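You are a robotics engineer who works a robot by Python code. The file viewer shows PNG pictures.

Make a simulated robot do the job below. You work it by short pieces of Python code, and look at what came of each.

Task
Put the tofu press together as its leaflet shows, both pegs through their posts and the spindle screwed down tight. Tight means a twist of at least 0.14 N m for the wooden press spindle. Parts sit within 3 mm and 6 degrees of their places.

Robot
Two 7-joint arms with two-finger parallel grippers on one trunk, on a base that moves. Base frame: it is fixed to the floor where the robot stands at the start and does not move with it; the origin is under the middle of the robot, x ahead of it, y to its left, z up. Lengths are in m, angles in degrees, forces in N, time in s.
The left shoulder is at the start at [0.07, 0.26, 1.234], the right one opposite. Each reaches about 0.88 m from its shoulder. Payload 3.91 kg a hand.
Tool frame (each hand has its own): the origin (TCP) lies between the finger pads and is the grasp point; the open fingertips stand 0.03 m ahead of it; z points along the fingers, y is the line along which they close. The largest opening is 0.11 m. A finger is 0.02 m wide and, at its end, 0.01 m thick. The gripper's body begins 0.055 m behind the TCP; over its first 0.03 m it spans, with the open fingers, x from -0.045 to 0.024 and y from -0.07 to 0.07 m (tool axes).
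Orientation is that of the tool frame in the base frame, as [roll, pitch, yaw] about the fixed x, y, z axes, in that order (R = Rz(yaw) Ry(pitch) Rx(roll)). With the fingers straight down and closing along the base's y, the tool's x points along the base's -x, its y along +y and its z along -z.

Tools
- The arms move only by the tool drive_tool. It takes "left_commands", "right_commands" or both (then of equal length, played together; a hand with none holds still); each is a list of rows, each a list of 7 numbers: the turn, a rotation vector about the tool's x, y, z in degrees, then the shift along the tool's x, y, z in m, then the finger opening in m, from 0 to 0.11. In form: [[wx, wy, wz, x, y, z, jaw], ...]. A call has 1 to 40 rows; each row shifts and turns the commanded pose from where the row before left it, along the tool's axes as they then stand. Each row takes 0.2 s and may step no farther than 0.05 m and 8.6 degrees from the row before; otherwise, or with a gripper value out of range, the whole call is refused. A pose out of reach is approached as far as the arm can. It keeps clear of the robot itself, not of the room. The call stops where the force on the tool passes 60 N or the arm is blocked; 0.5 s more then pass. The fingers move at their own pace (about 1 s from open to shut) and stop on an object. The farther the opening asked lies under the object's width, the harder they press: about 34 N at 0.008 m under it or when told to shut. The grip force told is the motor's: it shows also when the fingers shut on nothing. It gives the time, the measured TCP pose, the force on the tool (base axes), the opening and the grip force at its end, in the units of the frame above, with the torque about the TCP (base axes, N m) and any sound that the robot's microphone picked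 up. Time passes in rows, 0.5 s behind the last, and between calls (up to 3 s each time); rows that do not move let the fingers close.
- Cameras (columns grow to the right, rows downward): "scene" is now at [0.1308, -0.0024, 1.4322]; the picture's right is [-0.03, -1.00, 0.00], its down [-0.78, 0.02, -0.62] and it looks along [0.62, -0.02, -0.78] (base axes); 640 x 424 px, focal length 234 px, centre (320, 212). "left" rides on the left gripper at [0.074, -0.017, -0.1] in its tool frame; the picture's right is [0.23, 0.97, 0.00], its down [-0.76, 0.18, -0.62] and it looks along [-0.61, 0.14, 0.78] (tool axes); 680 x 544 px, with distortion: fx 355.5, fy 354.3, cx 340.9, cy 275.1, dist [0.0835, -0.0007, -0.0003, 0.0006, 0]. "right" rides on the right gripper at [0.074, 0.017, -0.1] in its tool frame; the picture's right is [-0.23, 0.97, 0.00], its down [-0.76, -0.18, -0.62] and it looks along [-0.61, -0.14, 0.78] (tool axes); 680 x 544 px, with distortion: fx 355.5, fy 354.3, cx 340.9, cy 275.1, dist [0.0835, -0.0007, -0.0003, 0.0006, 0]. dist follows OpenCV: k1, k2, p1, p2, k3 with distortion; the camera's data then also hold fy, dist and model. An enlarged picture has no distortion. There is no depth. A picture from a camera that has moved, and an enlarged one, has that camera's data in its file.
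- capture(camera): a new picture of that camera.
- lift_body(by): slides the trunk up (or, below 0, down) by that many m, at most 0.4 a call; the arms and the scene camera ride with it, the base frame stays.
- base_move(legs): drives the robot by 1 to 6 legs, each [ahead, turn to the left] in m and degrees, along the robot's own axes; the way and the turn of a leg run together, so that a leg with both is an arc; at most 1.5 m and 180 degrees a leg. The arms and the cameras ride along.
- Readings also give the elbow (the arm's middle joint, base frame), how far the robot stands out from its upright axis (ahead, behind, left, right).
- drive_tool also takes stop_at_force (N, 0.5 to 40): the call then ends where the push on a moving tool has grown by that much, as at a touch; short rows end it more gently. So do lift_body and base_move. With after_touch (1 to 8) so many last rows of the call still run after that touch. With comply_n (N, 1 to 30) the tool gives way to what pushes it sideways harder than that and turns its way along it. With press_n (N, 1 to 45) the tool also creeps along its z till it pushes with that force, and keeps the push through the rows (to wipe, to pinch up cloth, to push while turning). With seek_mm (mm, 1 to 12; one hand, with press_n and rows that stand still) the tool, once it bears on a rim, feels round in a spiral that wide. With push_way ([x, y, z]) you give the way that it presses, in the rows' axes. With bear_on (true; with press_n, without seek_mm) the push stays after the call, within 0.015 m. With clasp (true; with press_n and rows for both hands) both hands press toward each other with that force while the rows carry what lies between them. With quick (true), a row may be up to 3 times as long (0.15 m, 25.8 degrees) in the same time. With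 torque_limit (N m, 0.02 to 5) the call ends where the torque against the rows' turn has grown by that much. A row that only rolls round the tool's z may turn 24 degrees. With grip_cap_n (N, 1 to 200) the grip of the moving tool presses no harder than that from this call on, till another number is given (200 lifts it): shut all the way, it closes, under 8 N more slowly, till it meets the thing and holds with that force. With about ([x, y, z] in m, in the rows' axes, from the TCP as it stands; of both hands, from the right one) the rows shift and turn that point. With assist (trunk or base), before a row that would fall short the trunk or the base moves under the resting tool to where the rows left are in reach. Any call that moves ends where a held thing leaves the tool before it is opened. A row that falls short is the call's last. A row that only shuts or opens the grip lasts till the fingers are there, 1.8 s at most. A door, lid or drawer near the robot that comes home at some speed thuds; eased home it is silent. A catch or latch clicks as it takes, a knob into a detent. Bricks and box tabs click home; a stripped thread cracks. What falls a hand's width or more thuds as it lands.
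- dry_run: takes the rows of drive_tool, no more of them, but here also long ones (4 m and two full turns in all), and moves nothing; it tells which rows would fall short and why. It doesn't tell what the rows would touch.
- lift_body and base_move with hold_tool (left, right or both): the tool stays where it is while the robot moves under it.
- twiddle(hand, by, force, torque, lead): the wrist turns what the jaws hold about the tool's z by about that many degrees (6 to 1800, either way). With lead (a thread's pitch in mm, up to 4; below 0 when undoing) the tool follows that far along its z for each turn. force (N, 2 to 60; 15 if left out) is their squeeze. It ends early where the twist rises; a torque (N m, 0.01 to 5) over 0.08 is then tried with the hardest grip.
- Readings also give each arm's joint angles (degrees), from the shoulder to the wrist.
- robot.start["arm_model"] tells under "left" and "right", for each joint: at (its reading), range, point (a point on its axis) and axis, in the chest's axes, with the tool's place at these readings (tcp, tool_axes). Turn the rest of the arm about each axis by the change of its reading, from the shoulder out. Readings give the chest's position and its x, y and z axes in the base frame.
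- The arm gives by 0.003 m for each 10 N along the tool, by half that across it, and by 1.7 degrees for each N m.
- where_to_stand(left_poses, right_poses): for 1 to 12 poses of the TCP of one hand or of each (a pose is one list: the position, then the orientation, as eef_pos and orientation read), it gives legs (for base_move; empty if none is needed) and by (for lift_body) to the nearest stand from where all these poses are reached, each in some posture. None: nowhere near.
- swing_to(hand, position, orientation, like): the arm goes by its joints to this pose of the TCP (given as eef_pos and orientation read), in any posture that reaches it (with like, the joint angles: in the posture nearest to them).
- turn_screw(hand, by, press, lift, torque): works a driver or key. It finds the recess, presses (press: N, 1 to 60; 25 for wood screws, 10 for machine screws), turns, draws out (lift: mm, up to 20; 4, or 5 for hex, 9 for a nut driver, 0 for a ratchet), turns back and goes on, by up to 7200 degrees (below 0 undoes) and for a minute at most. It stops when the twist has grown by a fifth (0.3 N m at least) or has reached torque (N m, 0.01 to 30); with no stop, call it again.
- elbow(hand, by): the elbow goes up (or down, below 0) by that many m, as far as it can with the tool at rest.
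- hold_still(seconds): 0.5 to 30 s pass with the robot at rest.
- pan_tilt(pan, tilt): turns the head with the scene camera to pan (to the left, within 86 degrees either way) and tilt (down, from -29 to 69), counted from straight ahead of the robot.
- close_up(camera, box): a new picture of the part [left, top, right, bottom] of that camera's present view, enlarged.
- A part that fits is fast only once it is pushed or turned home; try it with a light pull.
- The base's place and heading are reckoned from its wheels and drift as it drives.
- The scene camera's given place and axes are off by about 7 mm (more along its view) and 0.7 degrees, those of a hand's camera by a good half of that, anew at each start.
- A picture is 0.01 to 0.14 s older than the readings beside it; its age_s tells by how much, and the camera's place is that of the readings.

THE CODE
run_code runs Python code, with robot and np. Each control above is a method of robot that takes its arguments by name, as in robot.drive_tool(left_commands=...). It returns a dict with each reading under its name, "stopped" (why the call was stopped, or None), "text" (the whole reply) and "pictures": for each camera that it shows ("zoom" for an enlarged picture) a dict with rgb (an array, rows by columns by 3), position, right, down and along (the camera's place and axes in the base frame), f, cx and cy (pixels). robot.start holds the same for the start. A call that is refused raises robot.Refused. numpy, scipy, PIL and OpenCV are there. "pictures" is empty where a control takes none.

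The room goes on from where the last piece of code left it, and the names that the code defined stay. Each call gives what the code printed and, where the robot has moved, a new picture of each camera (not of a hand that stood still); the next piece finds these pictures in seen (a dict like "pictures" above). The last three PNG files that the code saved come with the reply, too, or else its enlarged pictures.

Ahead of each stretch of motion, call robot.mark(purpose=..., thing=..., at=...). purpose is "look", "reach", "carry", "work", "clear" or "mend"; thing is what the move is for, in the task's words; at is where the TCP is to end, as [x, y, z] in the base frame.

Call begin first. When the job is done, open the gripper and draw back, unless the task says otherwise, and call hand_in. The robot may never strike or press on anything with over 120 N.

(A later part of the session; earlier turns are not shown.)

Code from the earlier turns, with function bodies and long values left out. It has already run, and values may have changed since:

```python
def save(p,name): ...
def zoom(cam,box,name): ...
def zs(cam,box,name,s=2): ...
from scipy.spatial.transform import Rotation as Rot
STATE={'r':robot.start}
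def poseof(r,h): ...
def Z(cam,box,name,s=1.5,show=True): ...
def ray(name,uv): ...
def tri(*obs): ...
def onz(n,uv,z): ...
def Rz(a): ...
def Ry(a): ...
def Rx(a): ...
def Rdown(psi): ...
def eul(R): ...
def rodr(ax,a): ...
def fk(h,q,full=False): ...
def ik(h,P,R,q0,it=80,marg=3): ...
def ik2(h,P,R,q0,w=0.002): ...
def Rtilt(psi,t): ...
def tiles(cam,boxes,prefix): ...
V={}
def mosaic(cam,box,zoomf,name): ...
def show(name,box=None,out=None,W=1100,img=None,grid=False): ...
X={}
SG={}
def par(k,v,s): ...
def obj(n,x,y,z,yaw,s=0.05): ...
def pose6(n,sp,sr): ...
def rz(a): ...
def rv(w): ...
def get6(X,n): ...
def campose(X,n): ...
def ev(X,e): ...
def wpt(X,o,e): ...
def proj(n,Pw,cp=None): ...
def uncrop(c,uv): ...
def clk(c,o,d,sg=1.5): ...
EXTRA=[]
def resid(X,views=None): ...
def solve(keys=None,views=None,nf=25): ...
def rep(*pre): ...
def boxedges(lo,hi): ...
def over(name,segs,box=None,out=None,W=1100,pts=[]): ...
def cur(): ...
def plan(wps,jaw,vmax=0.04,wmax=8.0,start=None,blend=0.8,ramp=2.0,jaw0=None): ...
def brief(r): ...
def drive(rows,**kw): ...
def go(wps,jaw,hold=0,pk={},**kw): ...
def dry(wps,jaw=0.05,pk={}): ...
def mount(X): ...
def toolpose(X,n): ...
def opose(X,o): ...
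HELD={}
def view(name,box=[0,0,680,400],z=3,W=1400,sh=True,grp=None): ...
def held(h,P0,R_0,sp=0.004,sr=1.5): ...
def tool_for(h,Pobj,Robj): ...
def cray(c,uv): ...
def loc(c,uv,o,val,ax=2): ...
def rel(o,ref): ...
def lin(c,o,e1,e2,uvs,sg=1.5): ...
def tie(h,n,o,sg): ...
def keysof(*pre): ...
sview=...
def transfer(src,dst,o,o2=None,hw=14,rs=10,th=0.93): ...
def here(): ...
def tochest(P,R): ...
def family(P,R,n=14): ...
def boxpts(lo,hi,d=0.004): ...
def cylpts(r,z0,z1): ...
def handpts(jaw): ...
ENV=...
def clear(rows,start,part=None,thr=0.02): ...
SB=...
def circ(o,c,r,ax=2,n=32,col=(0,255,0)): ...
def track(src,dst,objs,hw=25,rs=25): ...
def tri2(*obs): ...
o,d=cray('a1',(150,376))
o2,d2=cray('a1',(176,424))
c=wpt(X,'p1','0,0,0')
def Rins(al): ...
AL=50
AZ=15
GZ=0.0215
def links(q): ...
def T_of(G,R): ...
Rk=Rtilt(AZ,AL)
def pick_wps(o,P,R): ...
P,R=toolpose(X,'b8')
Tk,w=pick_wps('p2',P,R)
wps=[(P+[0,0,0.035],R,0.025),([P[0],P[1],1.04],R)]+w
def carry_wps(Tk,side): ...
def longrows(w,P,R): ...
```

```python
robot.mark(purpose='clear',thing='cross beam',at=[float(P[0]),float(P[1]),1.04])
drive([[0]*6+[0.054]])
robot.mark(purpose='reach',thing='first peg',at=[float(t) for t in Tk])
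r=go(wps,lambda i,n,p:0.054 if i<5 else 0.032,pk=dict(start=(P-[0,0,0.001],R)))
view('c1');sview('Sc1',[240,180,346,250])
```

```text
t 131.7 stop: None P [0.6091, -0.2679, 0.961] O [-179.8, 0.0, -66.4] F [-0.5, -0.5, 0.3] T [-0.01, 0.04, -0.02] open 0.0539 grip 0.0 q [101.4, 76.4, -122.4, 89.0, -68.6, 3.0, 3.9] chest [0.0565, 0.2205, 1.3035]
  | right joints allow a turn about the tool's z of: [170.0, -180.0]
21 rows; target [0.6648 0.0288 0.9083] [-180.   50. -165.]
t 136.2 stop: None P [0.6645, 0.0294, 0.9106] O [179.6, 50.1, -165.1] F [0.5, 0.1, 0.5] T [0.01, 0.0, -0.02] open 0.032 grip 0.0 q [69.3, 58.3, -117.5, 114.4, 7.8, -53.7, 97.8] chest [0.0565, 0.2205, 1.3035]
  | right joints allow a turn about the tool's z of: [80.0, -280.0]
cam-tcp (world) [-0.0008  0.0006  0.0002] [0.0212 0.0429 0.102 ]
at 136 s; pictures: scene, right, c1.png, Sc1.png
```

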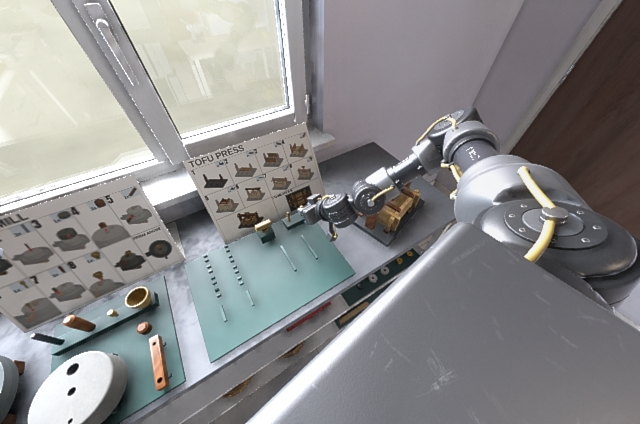

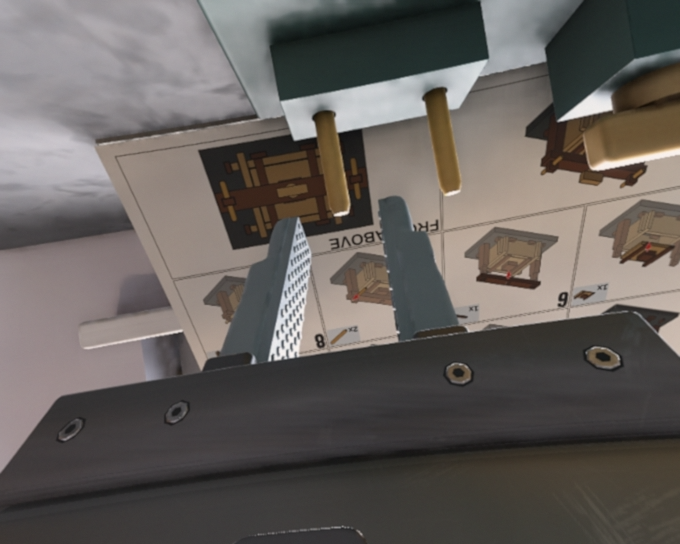

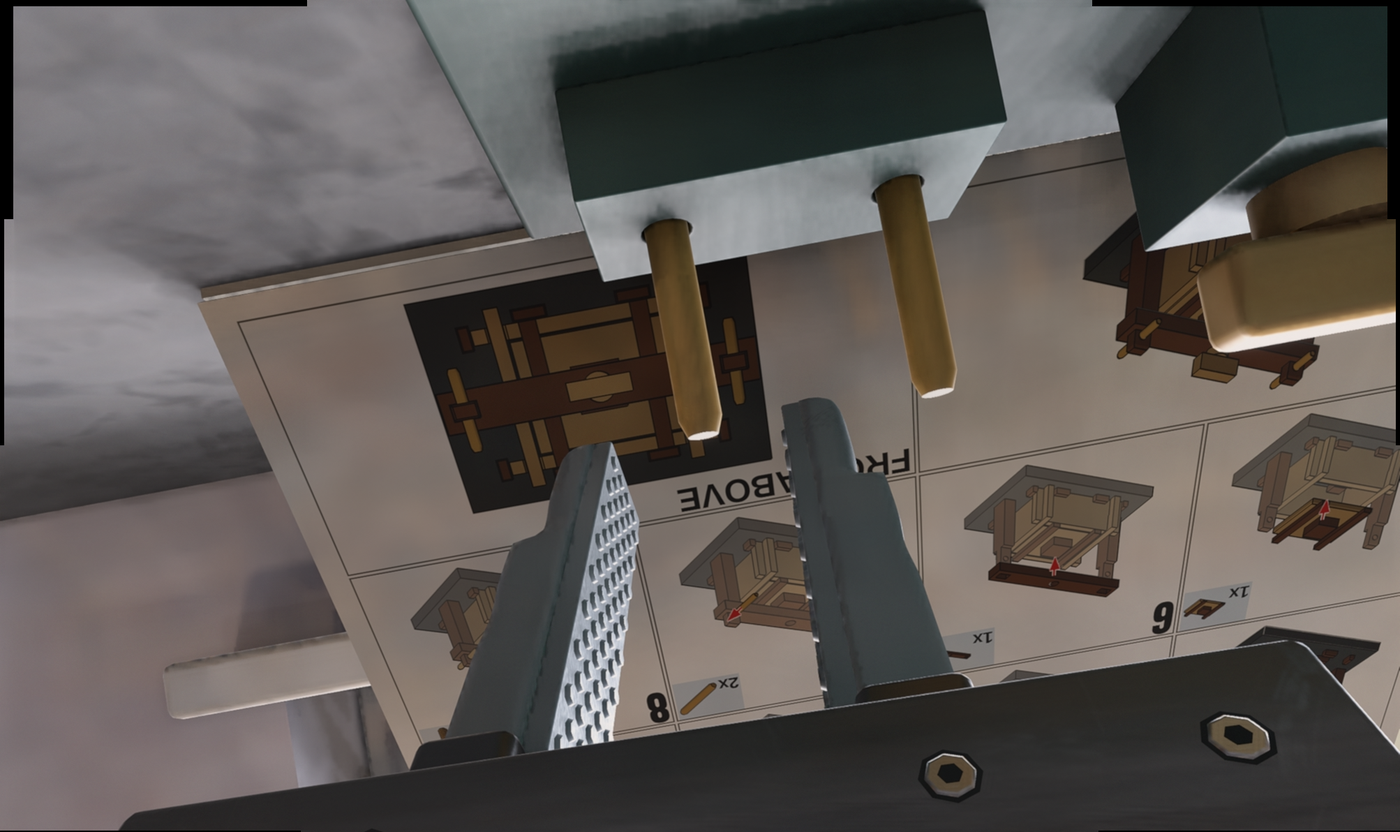

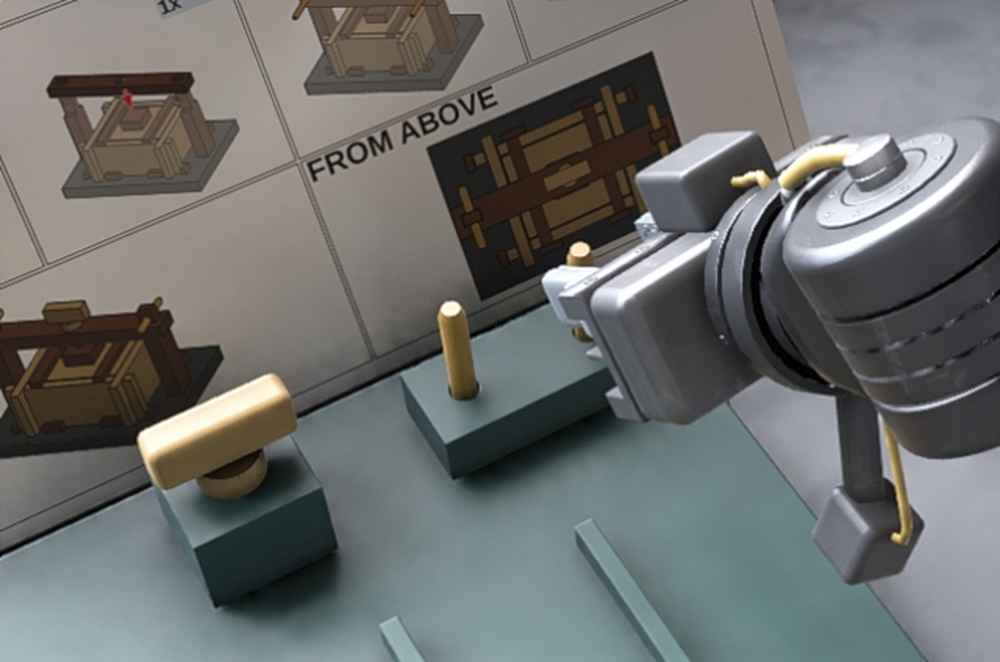

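```python
obj('ho',0.7035,0.0665,0.831,7.4);par('hoX',.019,.005);par('hoY',.045,.005);par('hoP',.027,.005)
clk('a1','ho',{'-hoX,hoY,0':(326,399),'hoX,hoY,0':(196,429)});clk('a2','ho',{'-hoX,hoY,0':(248,506),'hoX,hoY,0':(91,541)})
clk('Y','ho',{'-hoX,hoY,0':(1382,554),'-hoX,-hoY,0':(1170,548),'hoX,-hoY,0':(1132,617)});clk('A','ho',{'-hoX,hoY,0':(589,599),'-hoX,-hoY,0':(449,609)})
clk('c1','ho',{'-hoX,hoY,0':(1007,121),'-hoX,-hoY,0':(575,202),'hoX,-hoY,0':(604,281),'hoX,hoY,0':(948,218)})
clk('c1','p2',{'0,0,0':(704,435)});clk('c1','p1',{'0,0,0':(937,393)})
clk('Sc1','ho',{'-hoX,hoY,0':(446,443),'hoX,hoY,0':(400,374)});clk('Sc1','p1',{'0,0,0':(451,308)});clk('Sc1','p2',{'0,0,0':(580,249)})
solve(keysof('g_c1','g_Sc1','ho.','hoX','hoY','p1','p2'));rep('g_c1','ho','p1','p2')
print(rel('p2','T:c1'))
for uv in [(647,250),(680,420),(692,245),(722,412)]:
    o,d=cray('c1',uv);n=np.cross(d,[0,0,1]);n/=np.linalg.norm(n);print('edge dist',n@(wpt(X,'p2','0,0,0')-o)*1000)
print('holes',loc('c1',(667,231),'p2',X['ho.z']-X['p2.z']),loc('c1',(898,188),'p1',X['ho.z']-X['p1.z']))
print('spindle',tri2(('A',(710,668)),('Sc1',(212,413)),('l0a',(863,700)),('s0b',(175,100))))
```

```text
rms 0.76 nfev 5
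p1.x=700.57±0.47 p1.y=93.45±0.27 p1.z=879.72±0.43 p1.w=-0.00±10.00 p2.x=707.03±0.48 p2.y=39.88±0.24 p2.z=879.93±0.42 p2.w=-0.00±10.00 hoZ=128.00±0.29 hoR=5.00±0.00 g_c1.t0=-0.50±0.48 g_c1.r0=-0.01±0.07 g_c1.t1=-0.34±0.32 g_c1.r1=0.01±0.07 g_c1.t2=-0.32±0.36 g_c1.r2=-0.01±0.07 ho.x=704.27±0.35 ho.y=66.64±0.23 ho.z=831.44±0.36 ho.w=7.51±0.22 hoX=19.83±0.16 hoY=44.93±0.16 hoP=27.00±0.00
(array([-5.74, -1.87, 53.94]), array([ 162.26,  -47.61, -156.96]))
edge dist -5.35916358372925
edge dist -4.7660977317106
edge dist 5.026393152333761
edge dist 4.965632085925158
holes [  0.5   0.  -48.5] [ -0.3  -0.  -48.3]
spindle (array([0.6877, 0.1856, 0.8806]), [0.4, 1.3, 1.4, 1.0])
at 136 s; pictures: none, as the robot has not moved
```

```python
Tk=T_of(wpt(X,'p2','0,0,-.0085'),Rk)
rows=plan([(Tk-Rk[:,2]*0.015,Rk,0.015),(Tk,Rk,0.01)],0.032,start=toolpose(X,'c1'))
rows+=[[0]*6+[0.032],[0]*6+[0.0]]
r=drive(rows)
view('c2');sview('Sc2',[240,180,346,250])
```

```text
t 138.4 stop: None P [0.6904, 0.035, 0.8838] O [180.0, 49.9, -164.8] F [-0.3, -0.2, 0.4] T [-0.02, 0.02, 0.0] open 0.0088 grip 33.9 q [67.2, 54.4, -116.2, 106.1, 6.7, -49.8, 99.8] chest [0.0564, 0.2207, 1.3035]
  | right joints allow a turn about the tool's z of: [80.0, -280.0]
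cam-tcp (world) [-0.001   0.0007 -0.0003] [ 0.086   0.162  -0.1478]
at 138 s; pictures: scene, right, c2.png, Sc2.png
```

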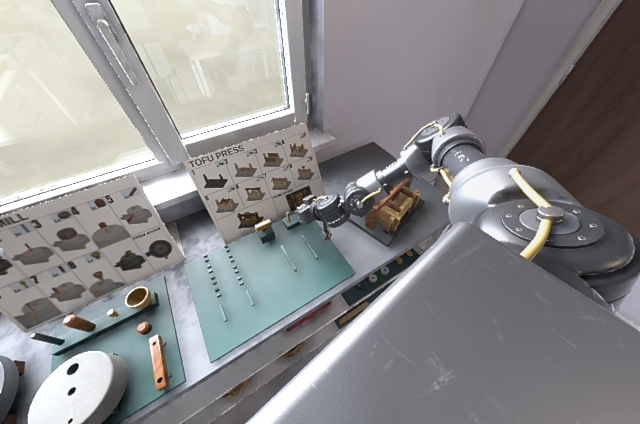

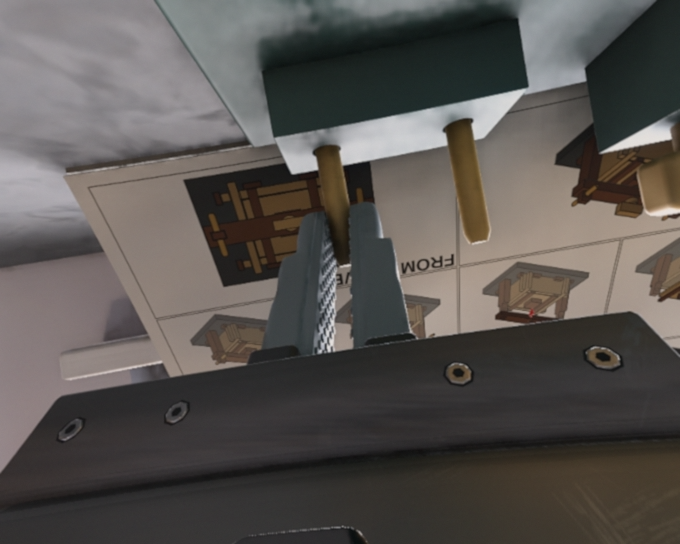

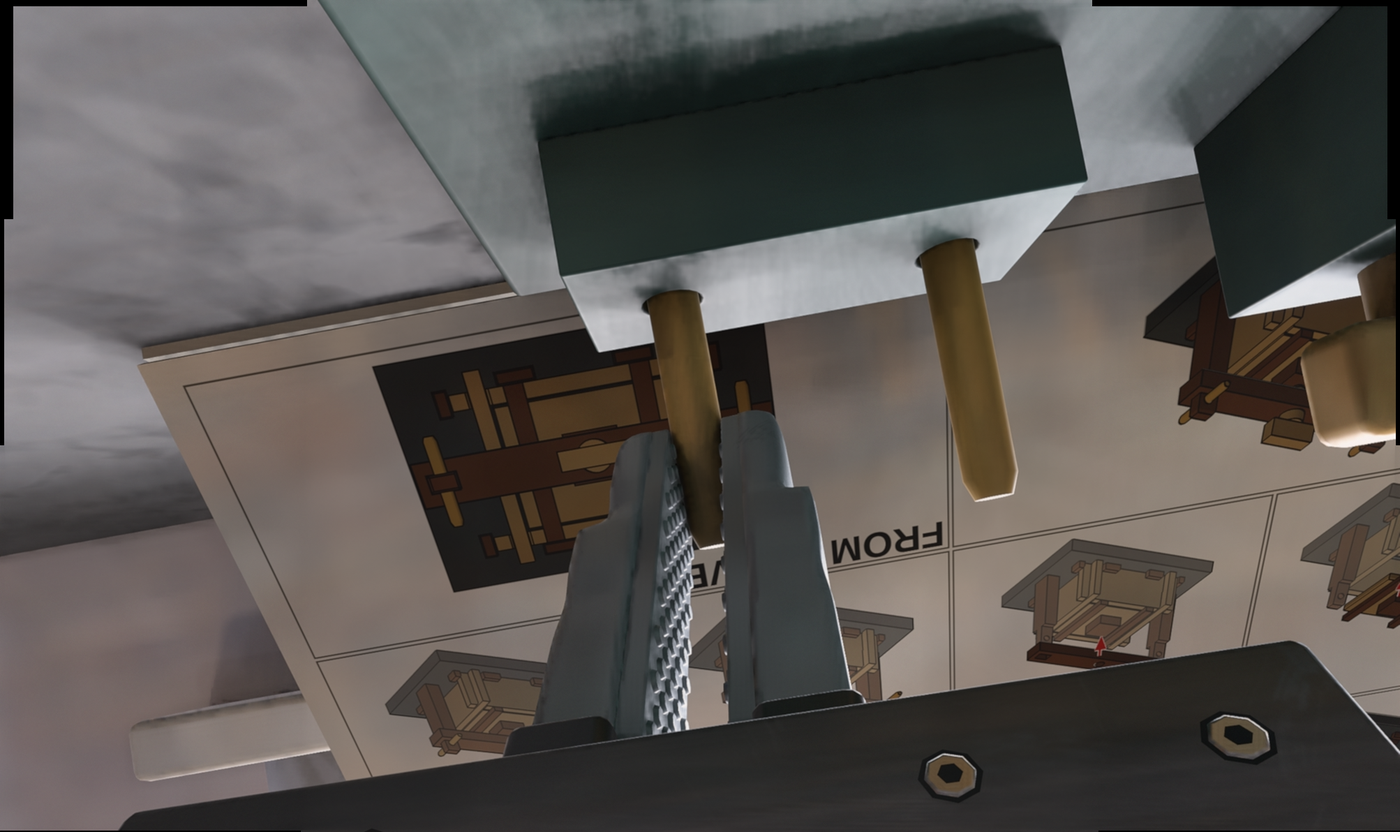

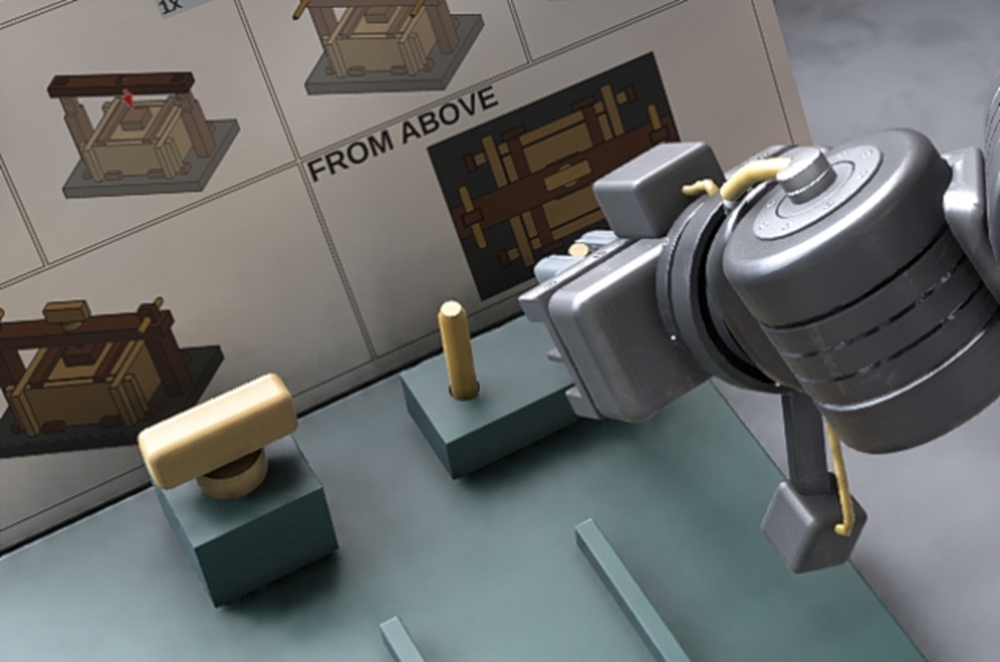

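```python
clk('c2','ho',{'-hoX,hoY,0':(1088,180),'-hoX,-hoY,0':(562,277),'hoX,-hoY,0':(598,352),'hoX,hoY,0':(1002,279)});clk('c2','p1',{'0,0,0':(995,496)})
R0p=Rk.T@rz(AZ);par('pgL',0.0713,0.003);par('pgR',0.005,0.0002)
held('h7',np.array([0,0,GZ])+R0p@[0,0,.0085],R0p,0.002,1.5)
def cyl(c,o,uvs,rk='pgR',sg=0.00025,c0='0,0,0',ax=2):
    ps=[uncrop(c,uv) for uv in uvs];n=ps[0][0];v=V[n];ds=np.array([[(p[1][0]-v['cx'])/v['f'],(p[1][1]-v['cy'])/v['f'],1] for p in ps])
    def f(X):
        P,R=campose(X,n);Po,Ro=opose(X,o);nn=np.cross(ds@R.T,Ro[:,ax]);nn/=np.linalg.norm(nn,axis=1)[:,None]
        return (abs(nn@(Po+Ro@ev(X,c0)-P))-X[rk])/sg
    EXTRA.append(f)
def tiept(o1,e1,o2,e2,sg): EXTRA.append(lambda X:(wpt(X,o1,e1)-wpt(X,o2,e2))/sg)
cyl('c2','h7@c2',[(649,312),(669,425),(702,308),(720,412)])
tiept('h7@c2','0,0,0','p2','0,0,0',np.array([.0004,.001,.0002]));tiept('h7@c2','0,0,-.06','p2','0,0,-.06',np.array([.0005,.0005,.001]))
solve(keysof('g_c2','h7'));rep('g_c2','h7')
P,R=toolpose(X,'c2');Ti,wps=carry_wps(P,-1)
b=clear(plan(wps,0,start=(P,R)),(P,R),('h7','-.005,-.005,-pgL','.005,.005,0',0.009))
if 'every row' in dry(wps,0.0,dict(start=(P,R))):
    robot.mark(purpose='carry',thing='first peg',at=[float(t) for t in T_of(wpt(X,'pr','-.027,-post,hoZ'),Rins(AL))])
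    r=go(wps,0.0,pk=dict(start=(P,R)))
    view('c3');sview('Sc3',SB)
```

```text
rms 0.76 nfev 6
g_c2.t0=-0.06±0.32 g_c2.r0=0.01±0.06 g_c2.t1=-0.06±0.24 g_c2.r1=-0.00±0.07 g_c2.t2=0.02±0.24 g_c2.r2=-0.00±0.07 h7.t0=-2.89±0.33 h7.r0=0.07±1.19 h7.t1=0.03±0.34 h7.r1=-0.23±0.57 h7.t2=-0.05±0.45 h7.r2=-0.08±1.04
{('hold', 'part'): (-15.4, 1), ('table', 'part'): (0.2, 1), ('beam', 'part'): (9.8, 33)}
33 every row is in reach
33 rows; target [ 0.5586 -0.4115  0.9741] [180.   -40.    23.07]
t 145.5 stop: None P [0.5582, -0.4115, 0.9726] O [179.7, -40.5, 23.2] F [-0.7, -0.2, -0.2] T [0.01, -0.01, 0.02] open 0.0088 grip 33.9 q [100.7, 110.0, -121.2, 84.6, -33.2, 18.9, -117.0] chest [0.0573, 0.2202, 1.3033]
  | right joints allow a turn about the tool's z of: [310.0, -60.0]
cam-tcp (world) [-0.0004  0.0009  0.0024] [-0.0522 -0.0339 -0.0483]
at 146 s; pictures: scene, right, c3.png, Sc3.png
```

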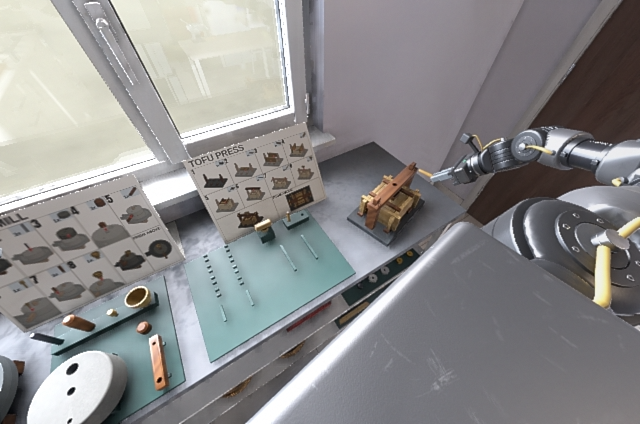

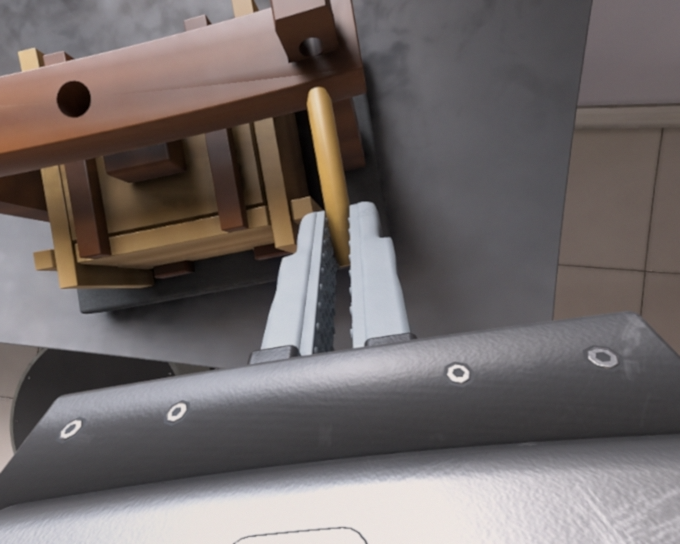

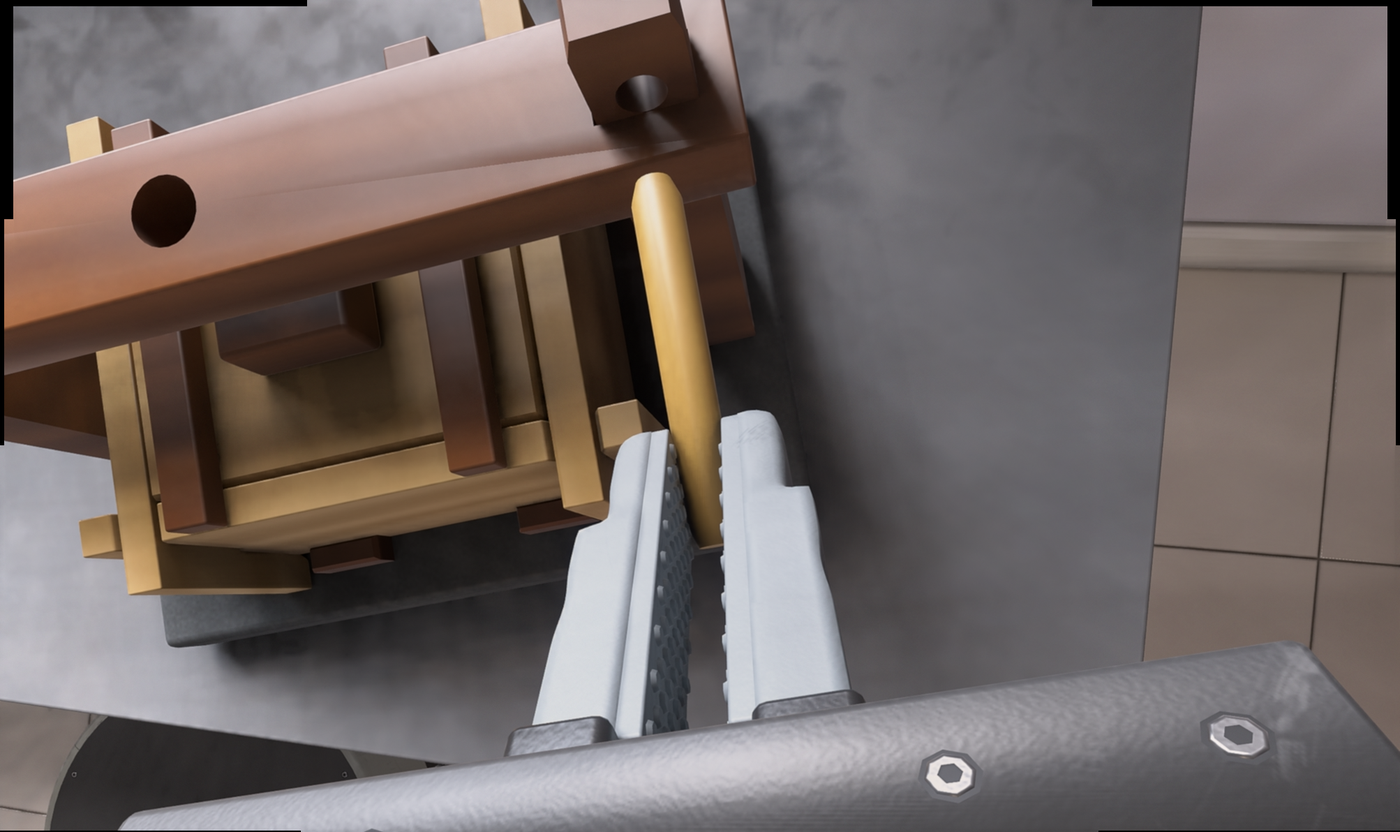

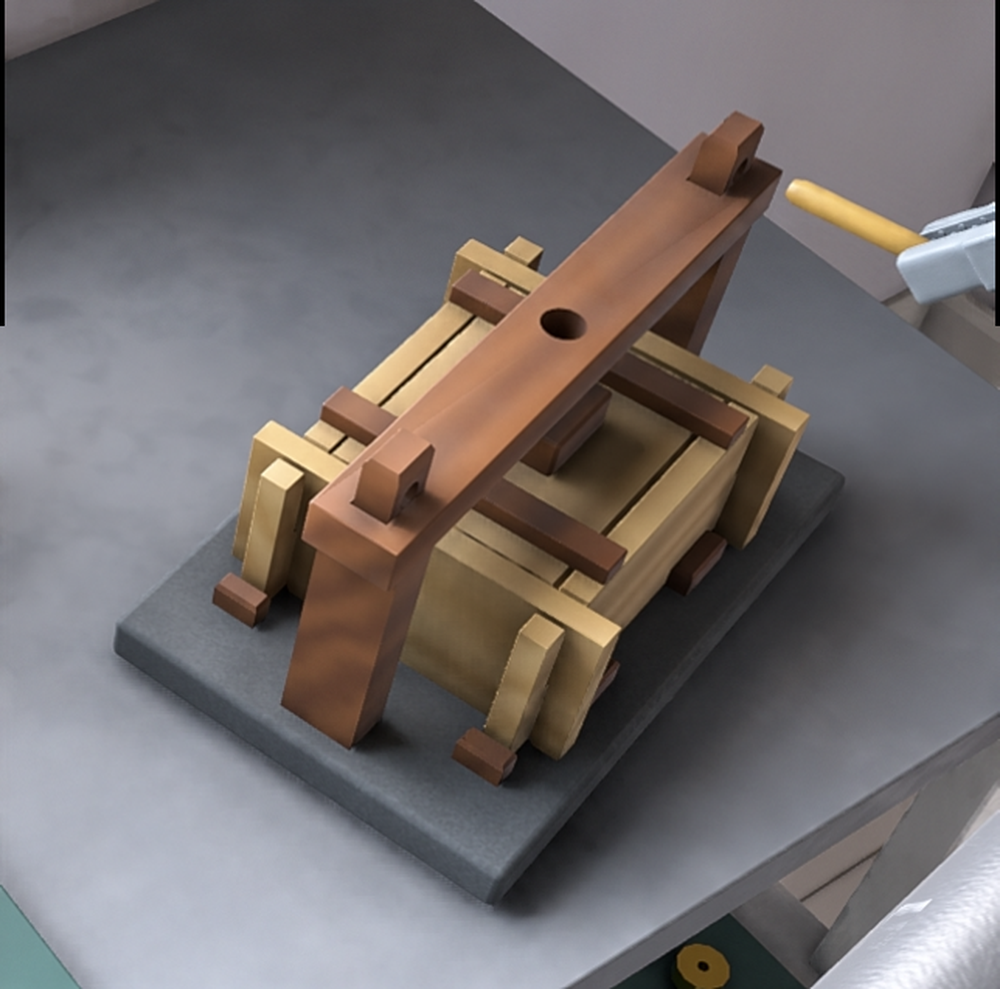

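```python
transfer('SM','Sc3','pr');transfer('Sa3','Sc3','eLo');transfer('Sa3','Sc3','eRo');transfer('Sb3','Sc3','lidP')
obj('bmP',*wpt(X,'pr','0,0,.1224'),X['pr.w'],s=0.0005);SG['bmP.z']=0.0002;SG['bmP.w']=0.15
clk('Sc3','bmP',{'0,0,0':(563,323),'-bmW,-bmL,0':(783,171),'bmW,-bmL,0':(701,130),'-bmW,bmL,0':(398,557),'bmW,bmL,0':(310,504)})
clk('c3','bmP',{'0,0,0':(164,211),'-bmS,-bmL,-.02':(753,184)})
clk('c3','pr',{'-teX,-post,hoZ':(642,93),'-poX,-post-poY,0':(754,335),'-ttX,-post+ttY,teH':(568,41),'-ttX,-post-ttY,teH':(670,11),'-ocO,cyI,0':(393,560),'-ocO,-cyI,0':(520,534)})
clk('c3','eLo',{'-wT,-eL,0':(129,594),'wT,-eL,0':(160,589),'-wT,eL,0':(66,125),'wT,eL,0':(97,116)})
clk('c3','eRo',{'-wT,-eL,0':(564,508),'wT,-eL,0':(604,500)})
clk('c3','wN',{'-wL,wT,0':(79,521),'-wL,-wT,0':(84,557),'wL,wT,0':(637,399)})
clk('c3','lidP',{'batX,-batI,batZ':(384,47),'batX,-batO,batZ':(426,36),'-batX,-batI,batZ':(451,472),'-batX,-batO,batZ':(495,463),'-batX,batO,batZ':(166,531),'-batX,batI,batZ':(206,524),'batX,batI,batZ':(149,118)})
solve(keysof('g_c3','g_Sc3','bmP'));rep('g_c3');print(rel('bmP','pr'))
def pegsegs(o):
    s=[(wpt(X,o,'0,0,0.003'),wpt(X,o,'0,0,-pgL-.02'),(255,0,0))]
    for z,rr in [('0',.003),('-.0055',.005),('-.025',.005),('-.045',.005),('-pgL+.0055',.005),('-pgL',.003)]: s+=circ(o,'0,0,'+z,rr)
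    return s
hs=circ('pr','-teX,-post,hoZ',.0053,0,col=(0,200,255))
over('c3',pegsegs('h7@c3')+hs,[800,50,1200,820],W=1100);over('Sc3',pegsegs('h7@c3')+hs,[440,55,640,205],W=1200)
```

```text
transferred 5
transferred 4
transferred 1
transferred 1
rms 0.77 nfev 7
g_c3.t0=-0.45±0.26 g_c3.r0=0.01±0.05 g_c3.t1=-0.82±0.20 g_c3.r1=0.02±0.06 g_c3.t2=-0.68±0.25 g_c3.r2=-0.02±0.05
(array([  0.33,   0.57, 122.33]), array([0. , 0. , 0.1]))
at 146 s; pictures: c3_o.png, Sc3_o.png
```

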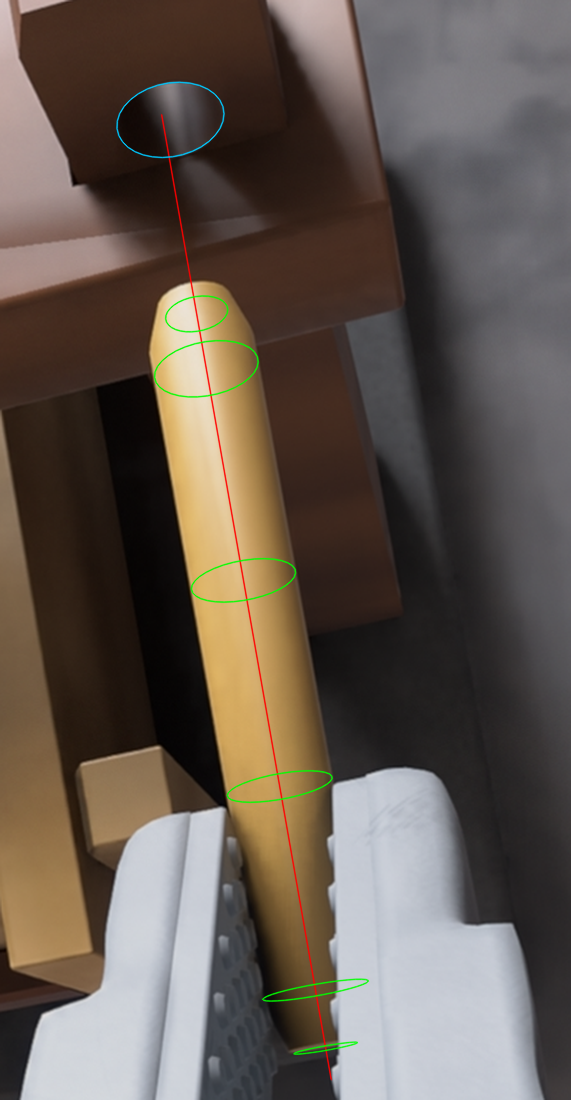

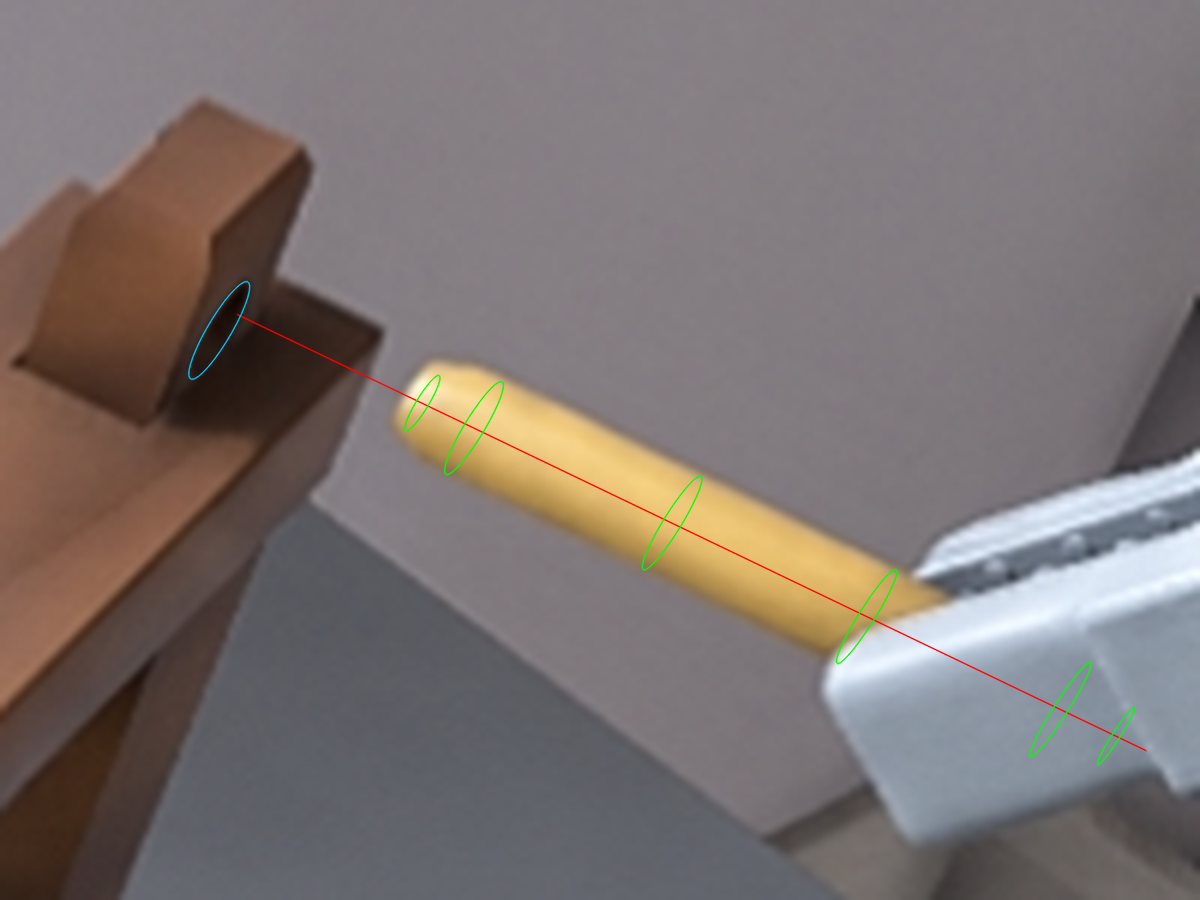

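```python
clk('Sc3_o','pr',{'ttX,-post-ttY,teH':(204,97),'-ttX,-post-ttY,teH':(303,145),'-ttX,-post+ttY,teH':(212,238)},3)
cyl('Sc3_o','h7@c3',[(500,372),(700,468),(900,567),(450,470),(645,566),(820,653)],sg=0.0003)
cyl('c3_o','h7@c3',[(150,355),(192,590),(228,795),(255,345),(296,572),(332,775)])
clk('c3_o','h7@c3',{'0,0,-pgL':(194,302),'0,0,0':(325,1048)},3);clk('Sc3_o','h7@c3',{'0,0,-pgL':(416,392)},4)
solve(keysof('g_c3','g_Sc3','g_c2','h7','pg'));rep('h7','pg')
def pegrel(o,side):
    Pr,Rr=opose(X,'pr');c=ev(X,f'0,{side}*post,hoZ')
    print('head',np.round(1000*(Rr.T@(wpt(X,o,'0,0,0')-Pr)-c),2),'tip',np.round(1000*(Rr.T@(wpt(X,o,'0,0,-pgL')-Pr)-c),2))
pegrel('h7@c3',-1)
def peg_tool(h,side,tipx,dz=0,dy=0):
    t,Rh=get6(X,h);P0,R_0=HELD[h];d=-(Rh@R_0)[:,2];Ri=Rins(AL);a=Ri@d;b=rz(X['pr.w'])[:,0]
    Ri=rv(np.cross(a,b))@Ri
    return wpt(X,'pr',f'{tipx}-pgL,{side}*post+{dy},hoZ+{dz}')-Ri@(P0+t),Ri
Pm,Rm=peg_tool('h7',-1,-0.010,0.0008)
Pf,Rf=peg_tool('h7',-1,X['pgL']/2)
clear(plan([(Pf,Rf)],0.0088,start=(Pm,Rm)),(Pm,Rm))
r=go([(Pm,Rm,0.005)],0.0,pk=dict(start=toolpose(X,'c3')))
view('c4',[0,0,450,380],W=1100);sview('Sc4',SB)
```

```text
rms 0.76 nfev 4
pgL=72.31±0.33 pgR=5.04±0.06 h7.t0=-2.94±0.25 h7.r0=0.04±1.16 h7.t1=0.05±0.16 h7.r1=0.14±0.35 h7.t2=-0.00±0.32 h7.r2=-0.05±0.97
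head [-99.58   0.42   2.49] tip [-27.27   0.33   3.3 ]
{('beam', 'fing'): (2.1, 3), ('tenR', 'fing'): (5.2, 3), ('postR', 'fing'): (19.1, 3)}
6 rows; target [ 0.5738 -0.4049  0.9728] [180.   -39.86  23.01]
t 147.1 stop: None P [0.5763, -0.4045, 0.972] O [179.8, -39.7, 23.1] F [-0.6, 0.9, -0.6] T [0.02, -0.03, 0.0] open 0.0088 grip 33.7 q [100.9, 107.1, -122.4, 84.0, -32.3, 17.9, -114.8] chest [0.0575, 0.22, 1.3033]
  | right joints allow a turn about the tool's z of: [310.0, -60.0]
cam-tcp (world) [-0.0004  0.0001  0.0006] [ 0.0602 -0.1378  0.0329]
at 147 s; pictures: scene, right, c4.png, Sc4.png
```

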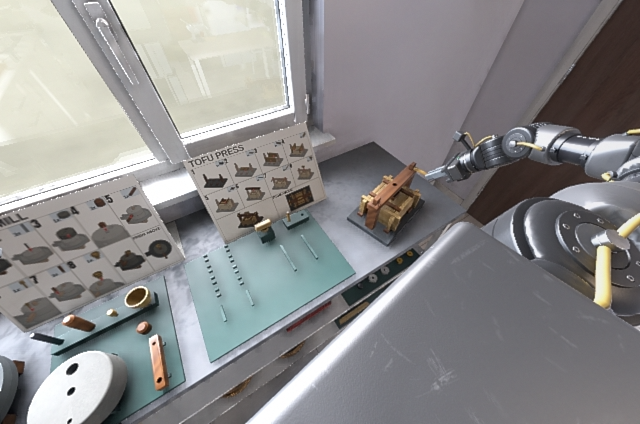

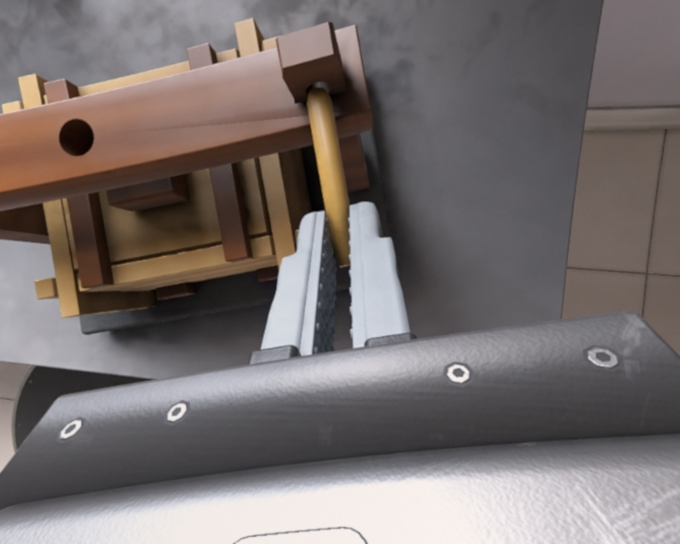

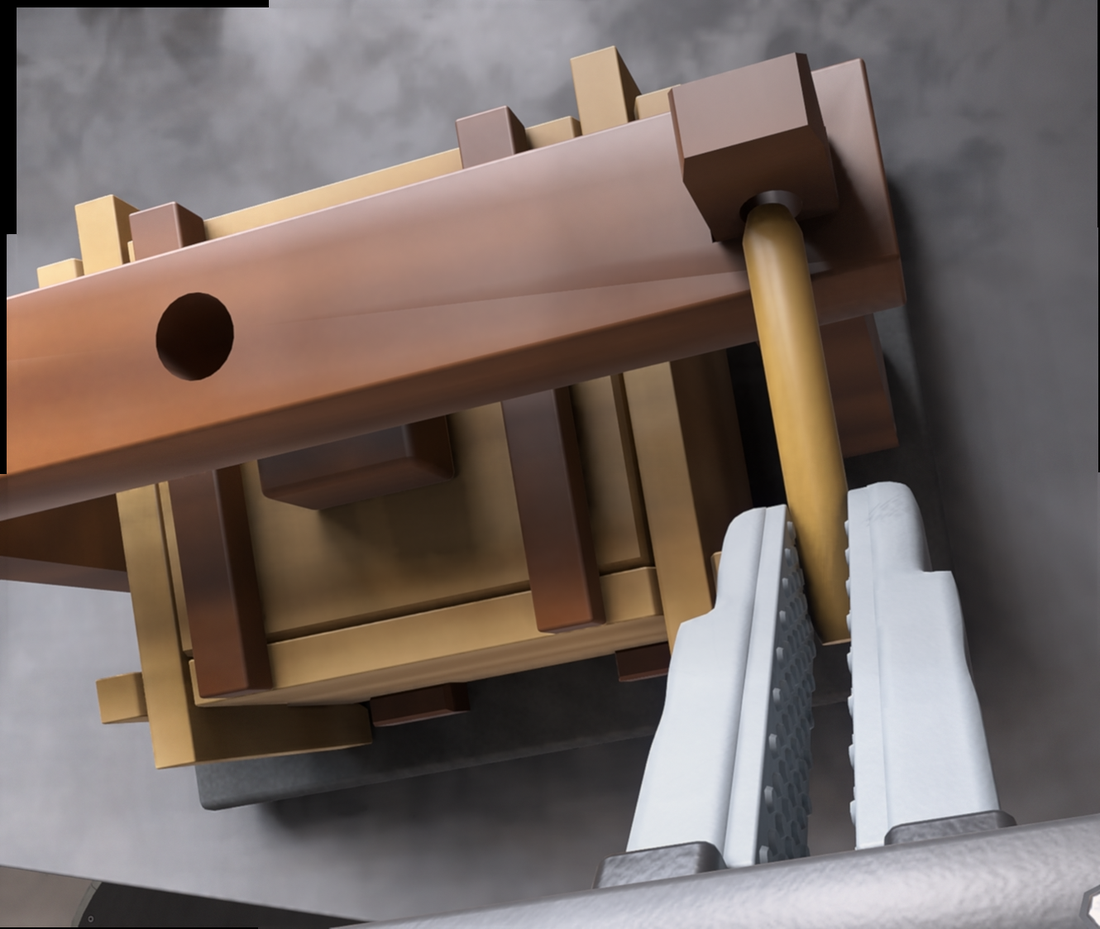

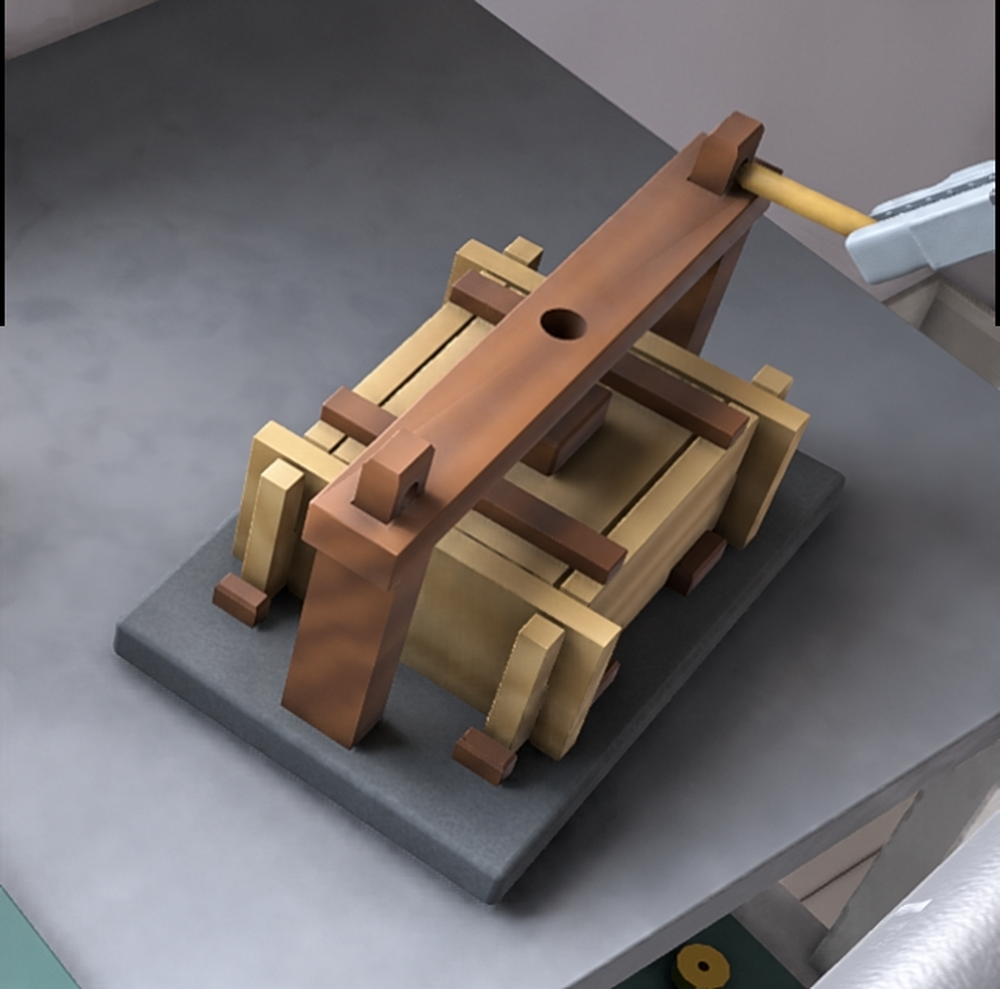

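```python
for o in ['pr','eLo','eRo','bmP']: transfer('Sc3','Sc4',o)
for o in ['pr','eLo','eRo','bmP','wN','lidP']: transfer('c3','c4',o,hw=20,rs=25)
clk('c4','pr',{'ttX,-post+ttY,teH':(672,86),'ttX,-post-ttY,teH':(796,52),'-ttX,-post-ttY,teH':(809,125),'-ttX,-post+ttY,teH':(685,157)})
solve(keysof('g_c4','g_Sc4'));rep('g_c4');pegrel('h7@c4',-1)
over('c4',pegsegs('h7@c4')+hs,[800,50,1200,820],W=900);over('Sc4',pegsegs('h7@c4')+hs,[440,55,640,205],W=1000)
```

```text
transferred 8
transferred 4
transferred 1
transferred 4
transferred 5
transferred 4
transferred 0
transferred 1
transferred 2
transferred 4
rms 0.76 nfev 6
g_c4.t0=-0.89±0.26 g_c4.r0=-0.03±0.05 g_c4.t1=0.49±0.18 g_c4.r1=0.00±0.06 g_c4.t2=-0.29±0.28 g_c4.r2=0.01±0.05
head [-80.38   0.5    0.42] tip [-8.07  0.5   0.39]
at 147 s; pictures: c4_o.png, Sc4_o.png
```

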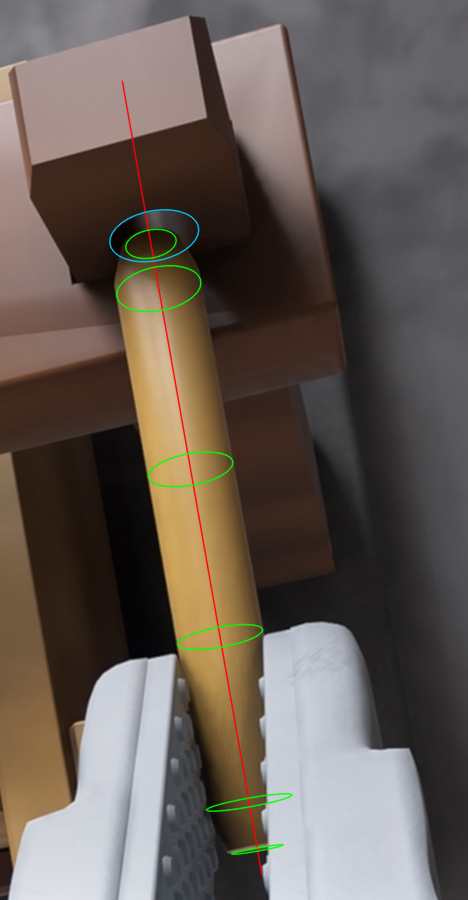

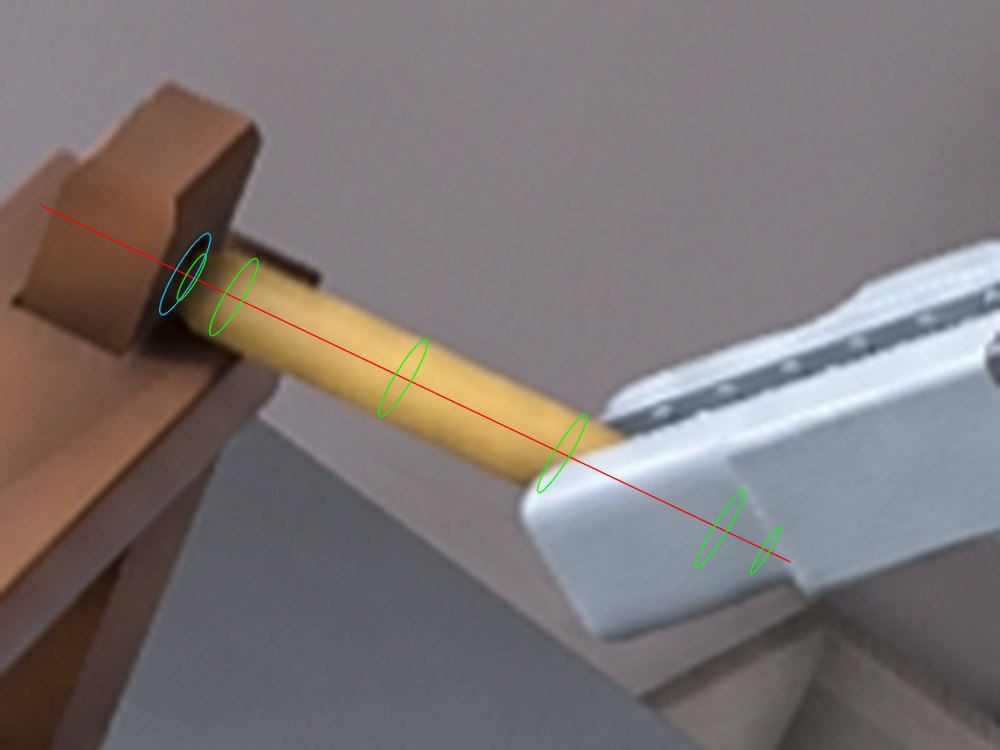

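```python
P1,R1=peg_tool('h7',-1,-0.004)
Pf,Rf=peg_tool('h7',-1,X['pgL']/2)
robot.mark(purpose='work',thing='first peg (push through the right post)',at=[float(t) for t in Pf])
r=go([(P1,R1,0.002),(Pf,Rf,0.003)],0.0,pk=dict(start=toolpose(X,'c4')),stop_at_force=6)
view('c5',[0,0,450,380],W=1100);sview('Sc5',SB)
```

```text
18 rows; target [ 0.6162 -0.3868  0.972 ] [180.   -39.86  23.01]
t 151.0 stop: None P [0.6159, -0.3894, 0.9725] O [-179.6, -39.4, 22.9] F [-1.5, 1.4, -0.3] T [0.05, 0.07, 0.08] open 0.0088 grip 33.8 q [104.5, 100.9, -127.8, 80.9, -30.0, 17.7, -110.7] chest [0.0572, 0.2205, 1.3047]
  | right joints allow a turn about the tool's z of: [310.0, -60.0]
cam-tcp (world) [0.     0.0016 0.0002] [-0.0998 -0.0285 -0.0065]
at 151 s; pictures: scene, right, c5.png, Sc5.png
```

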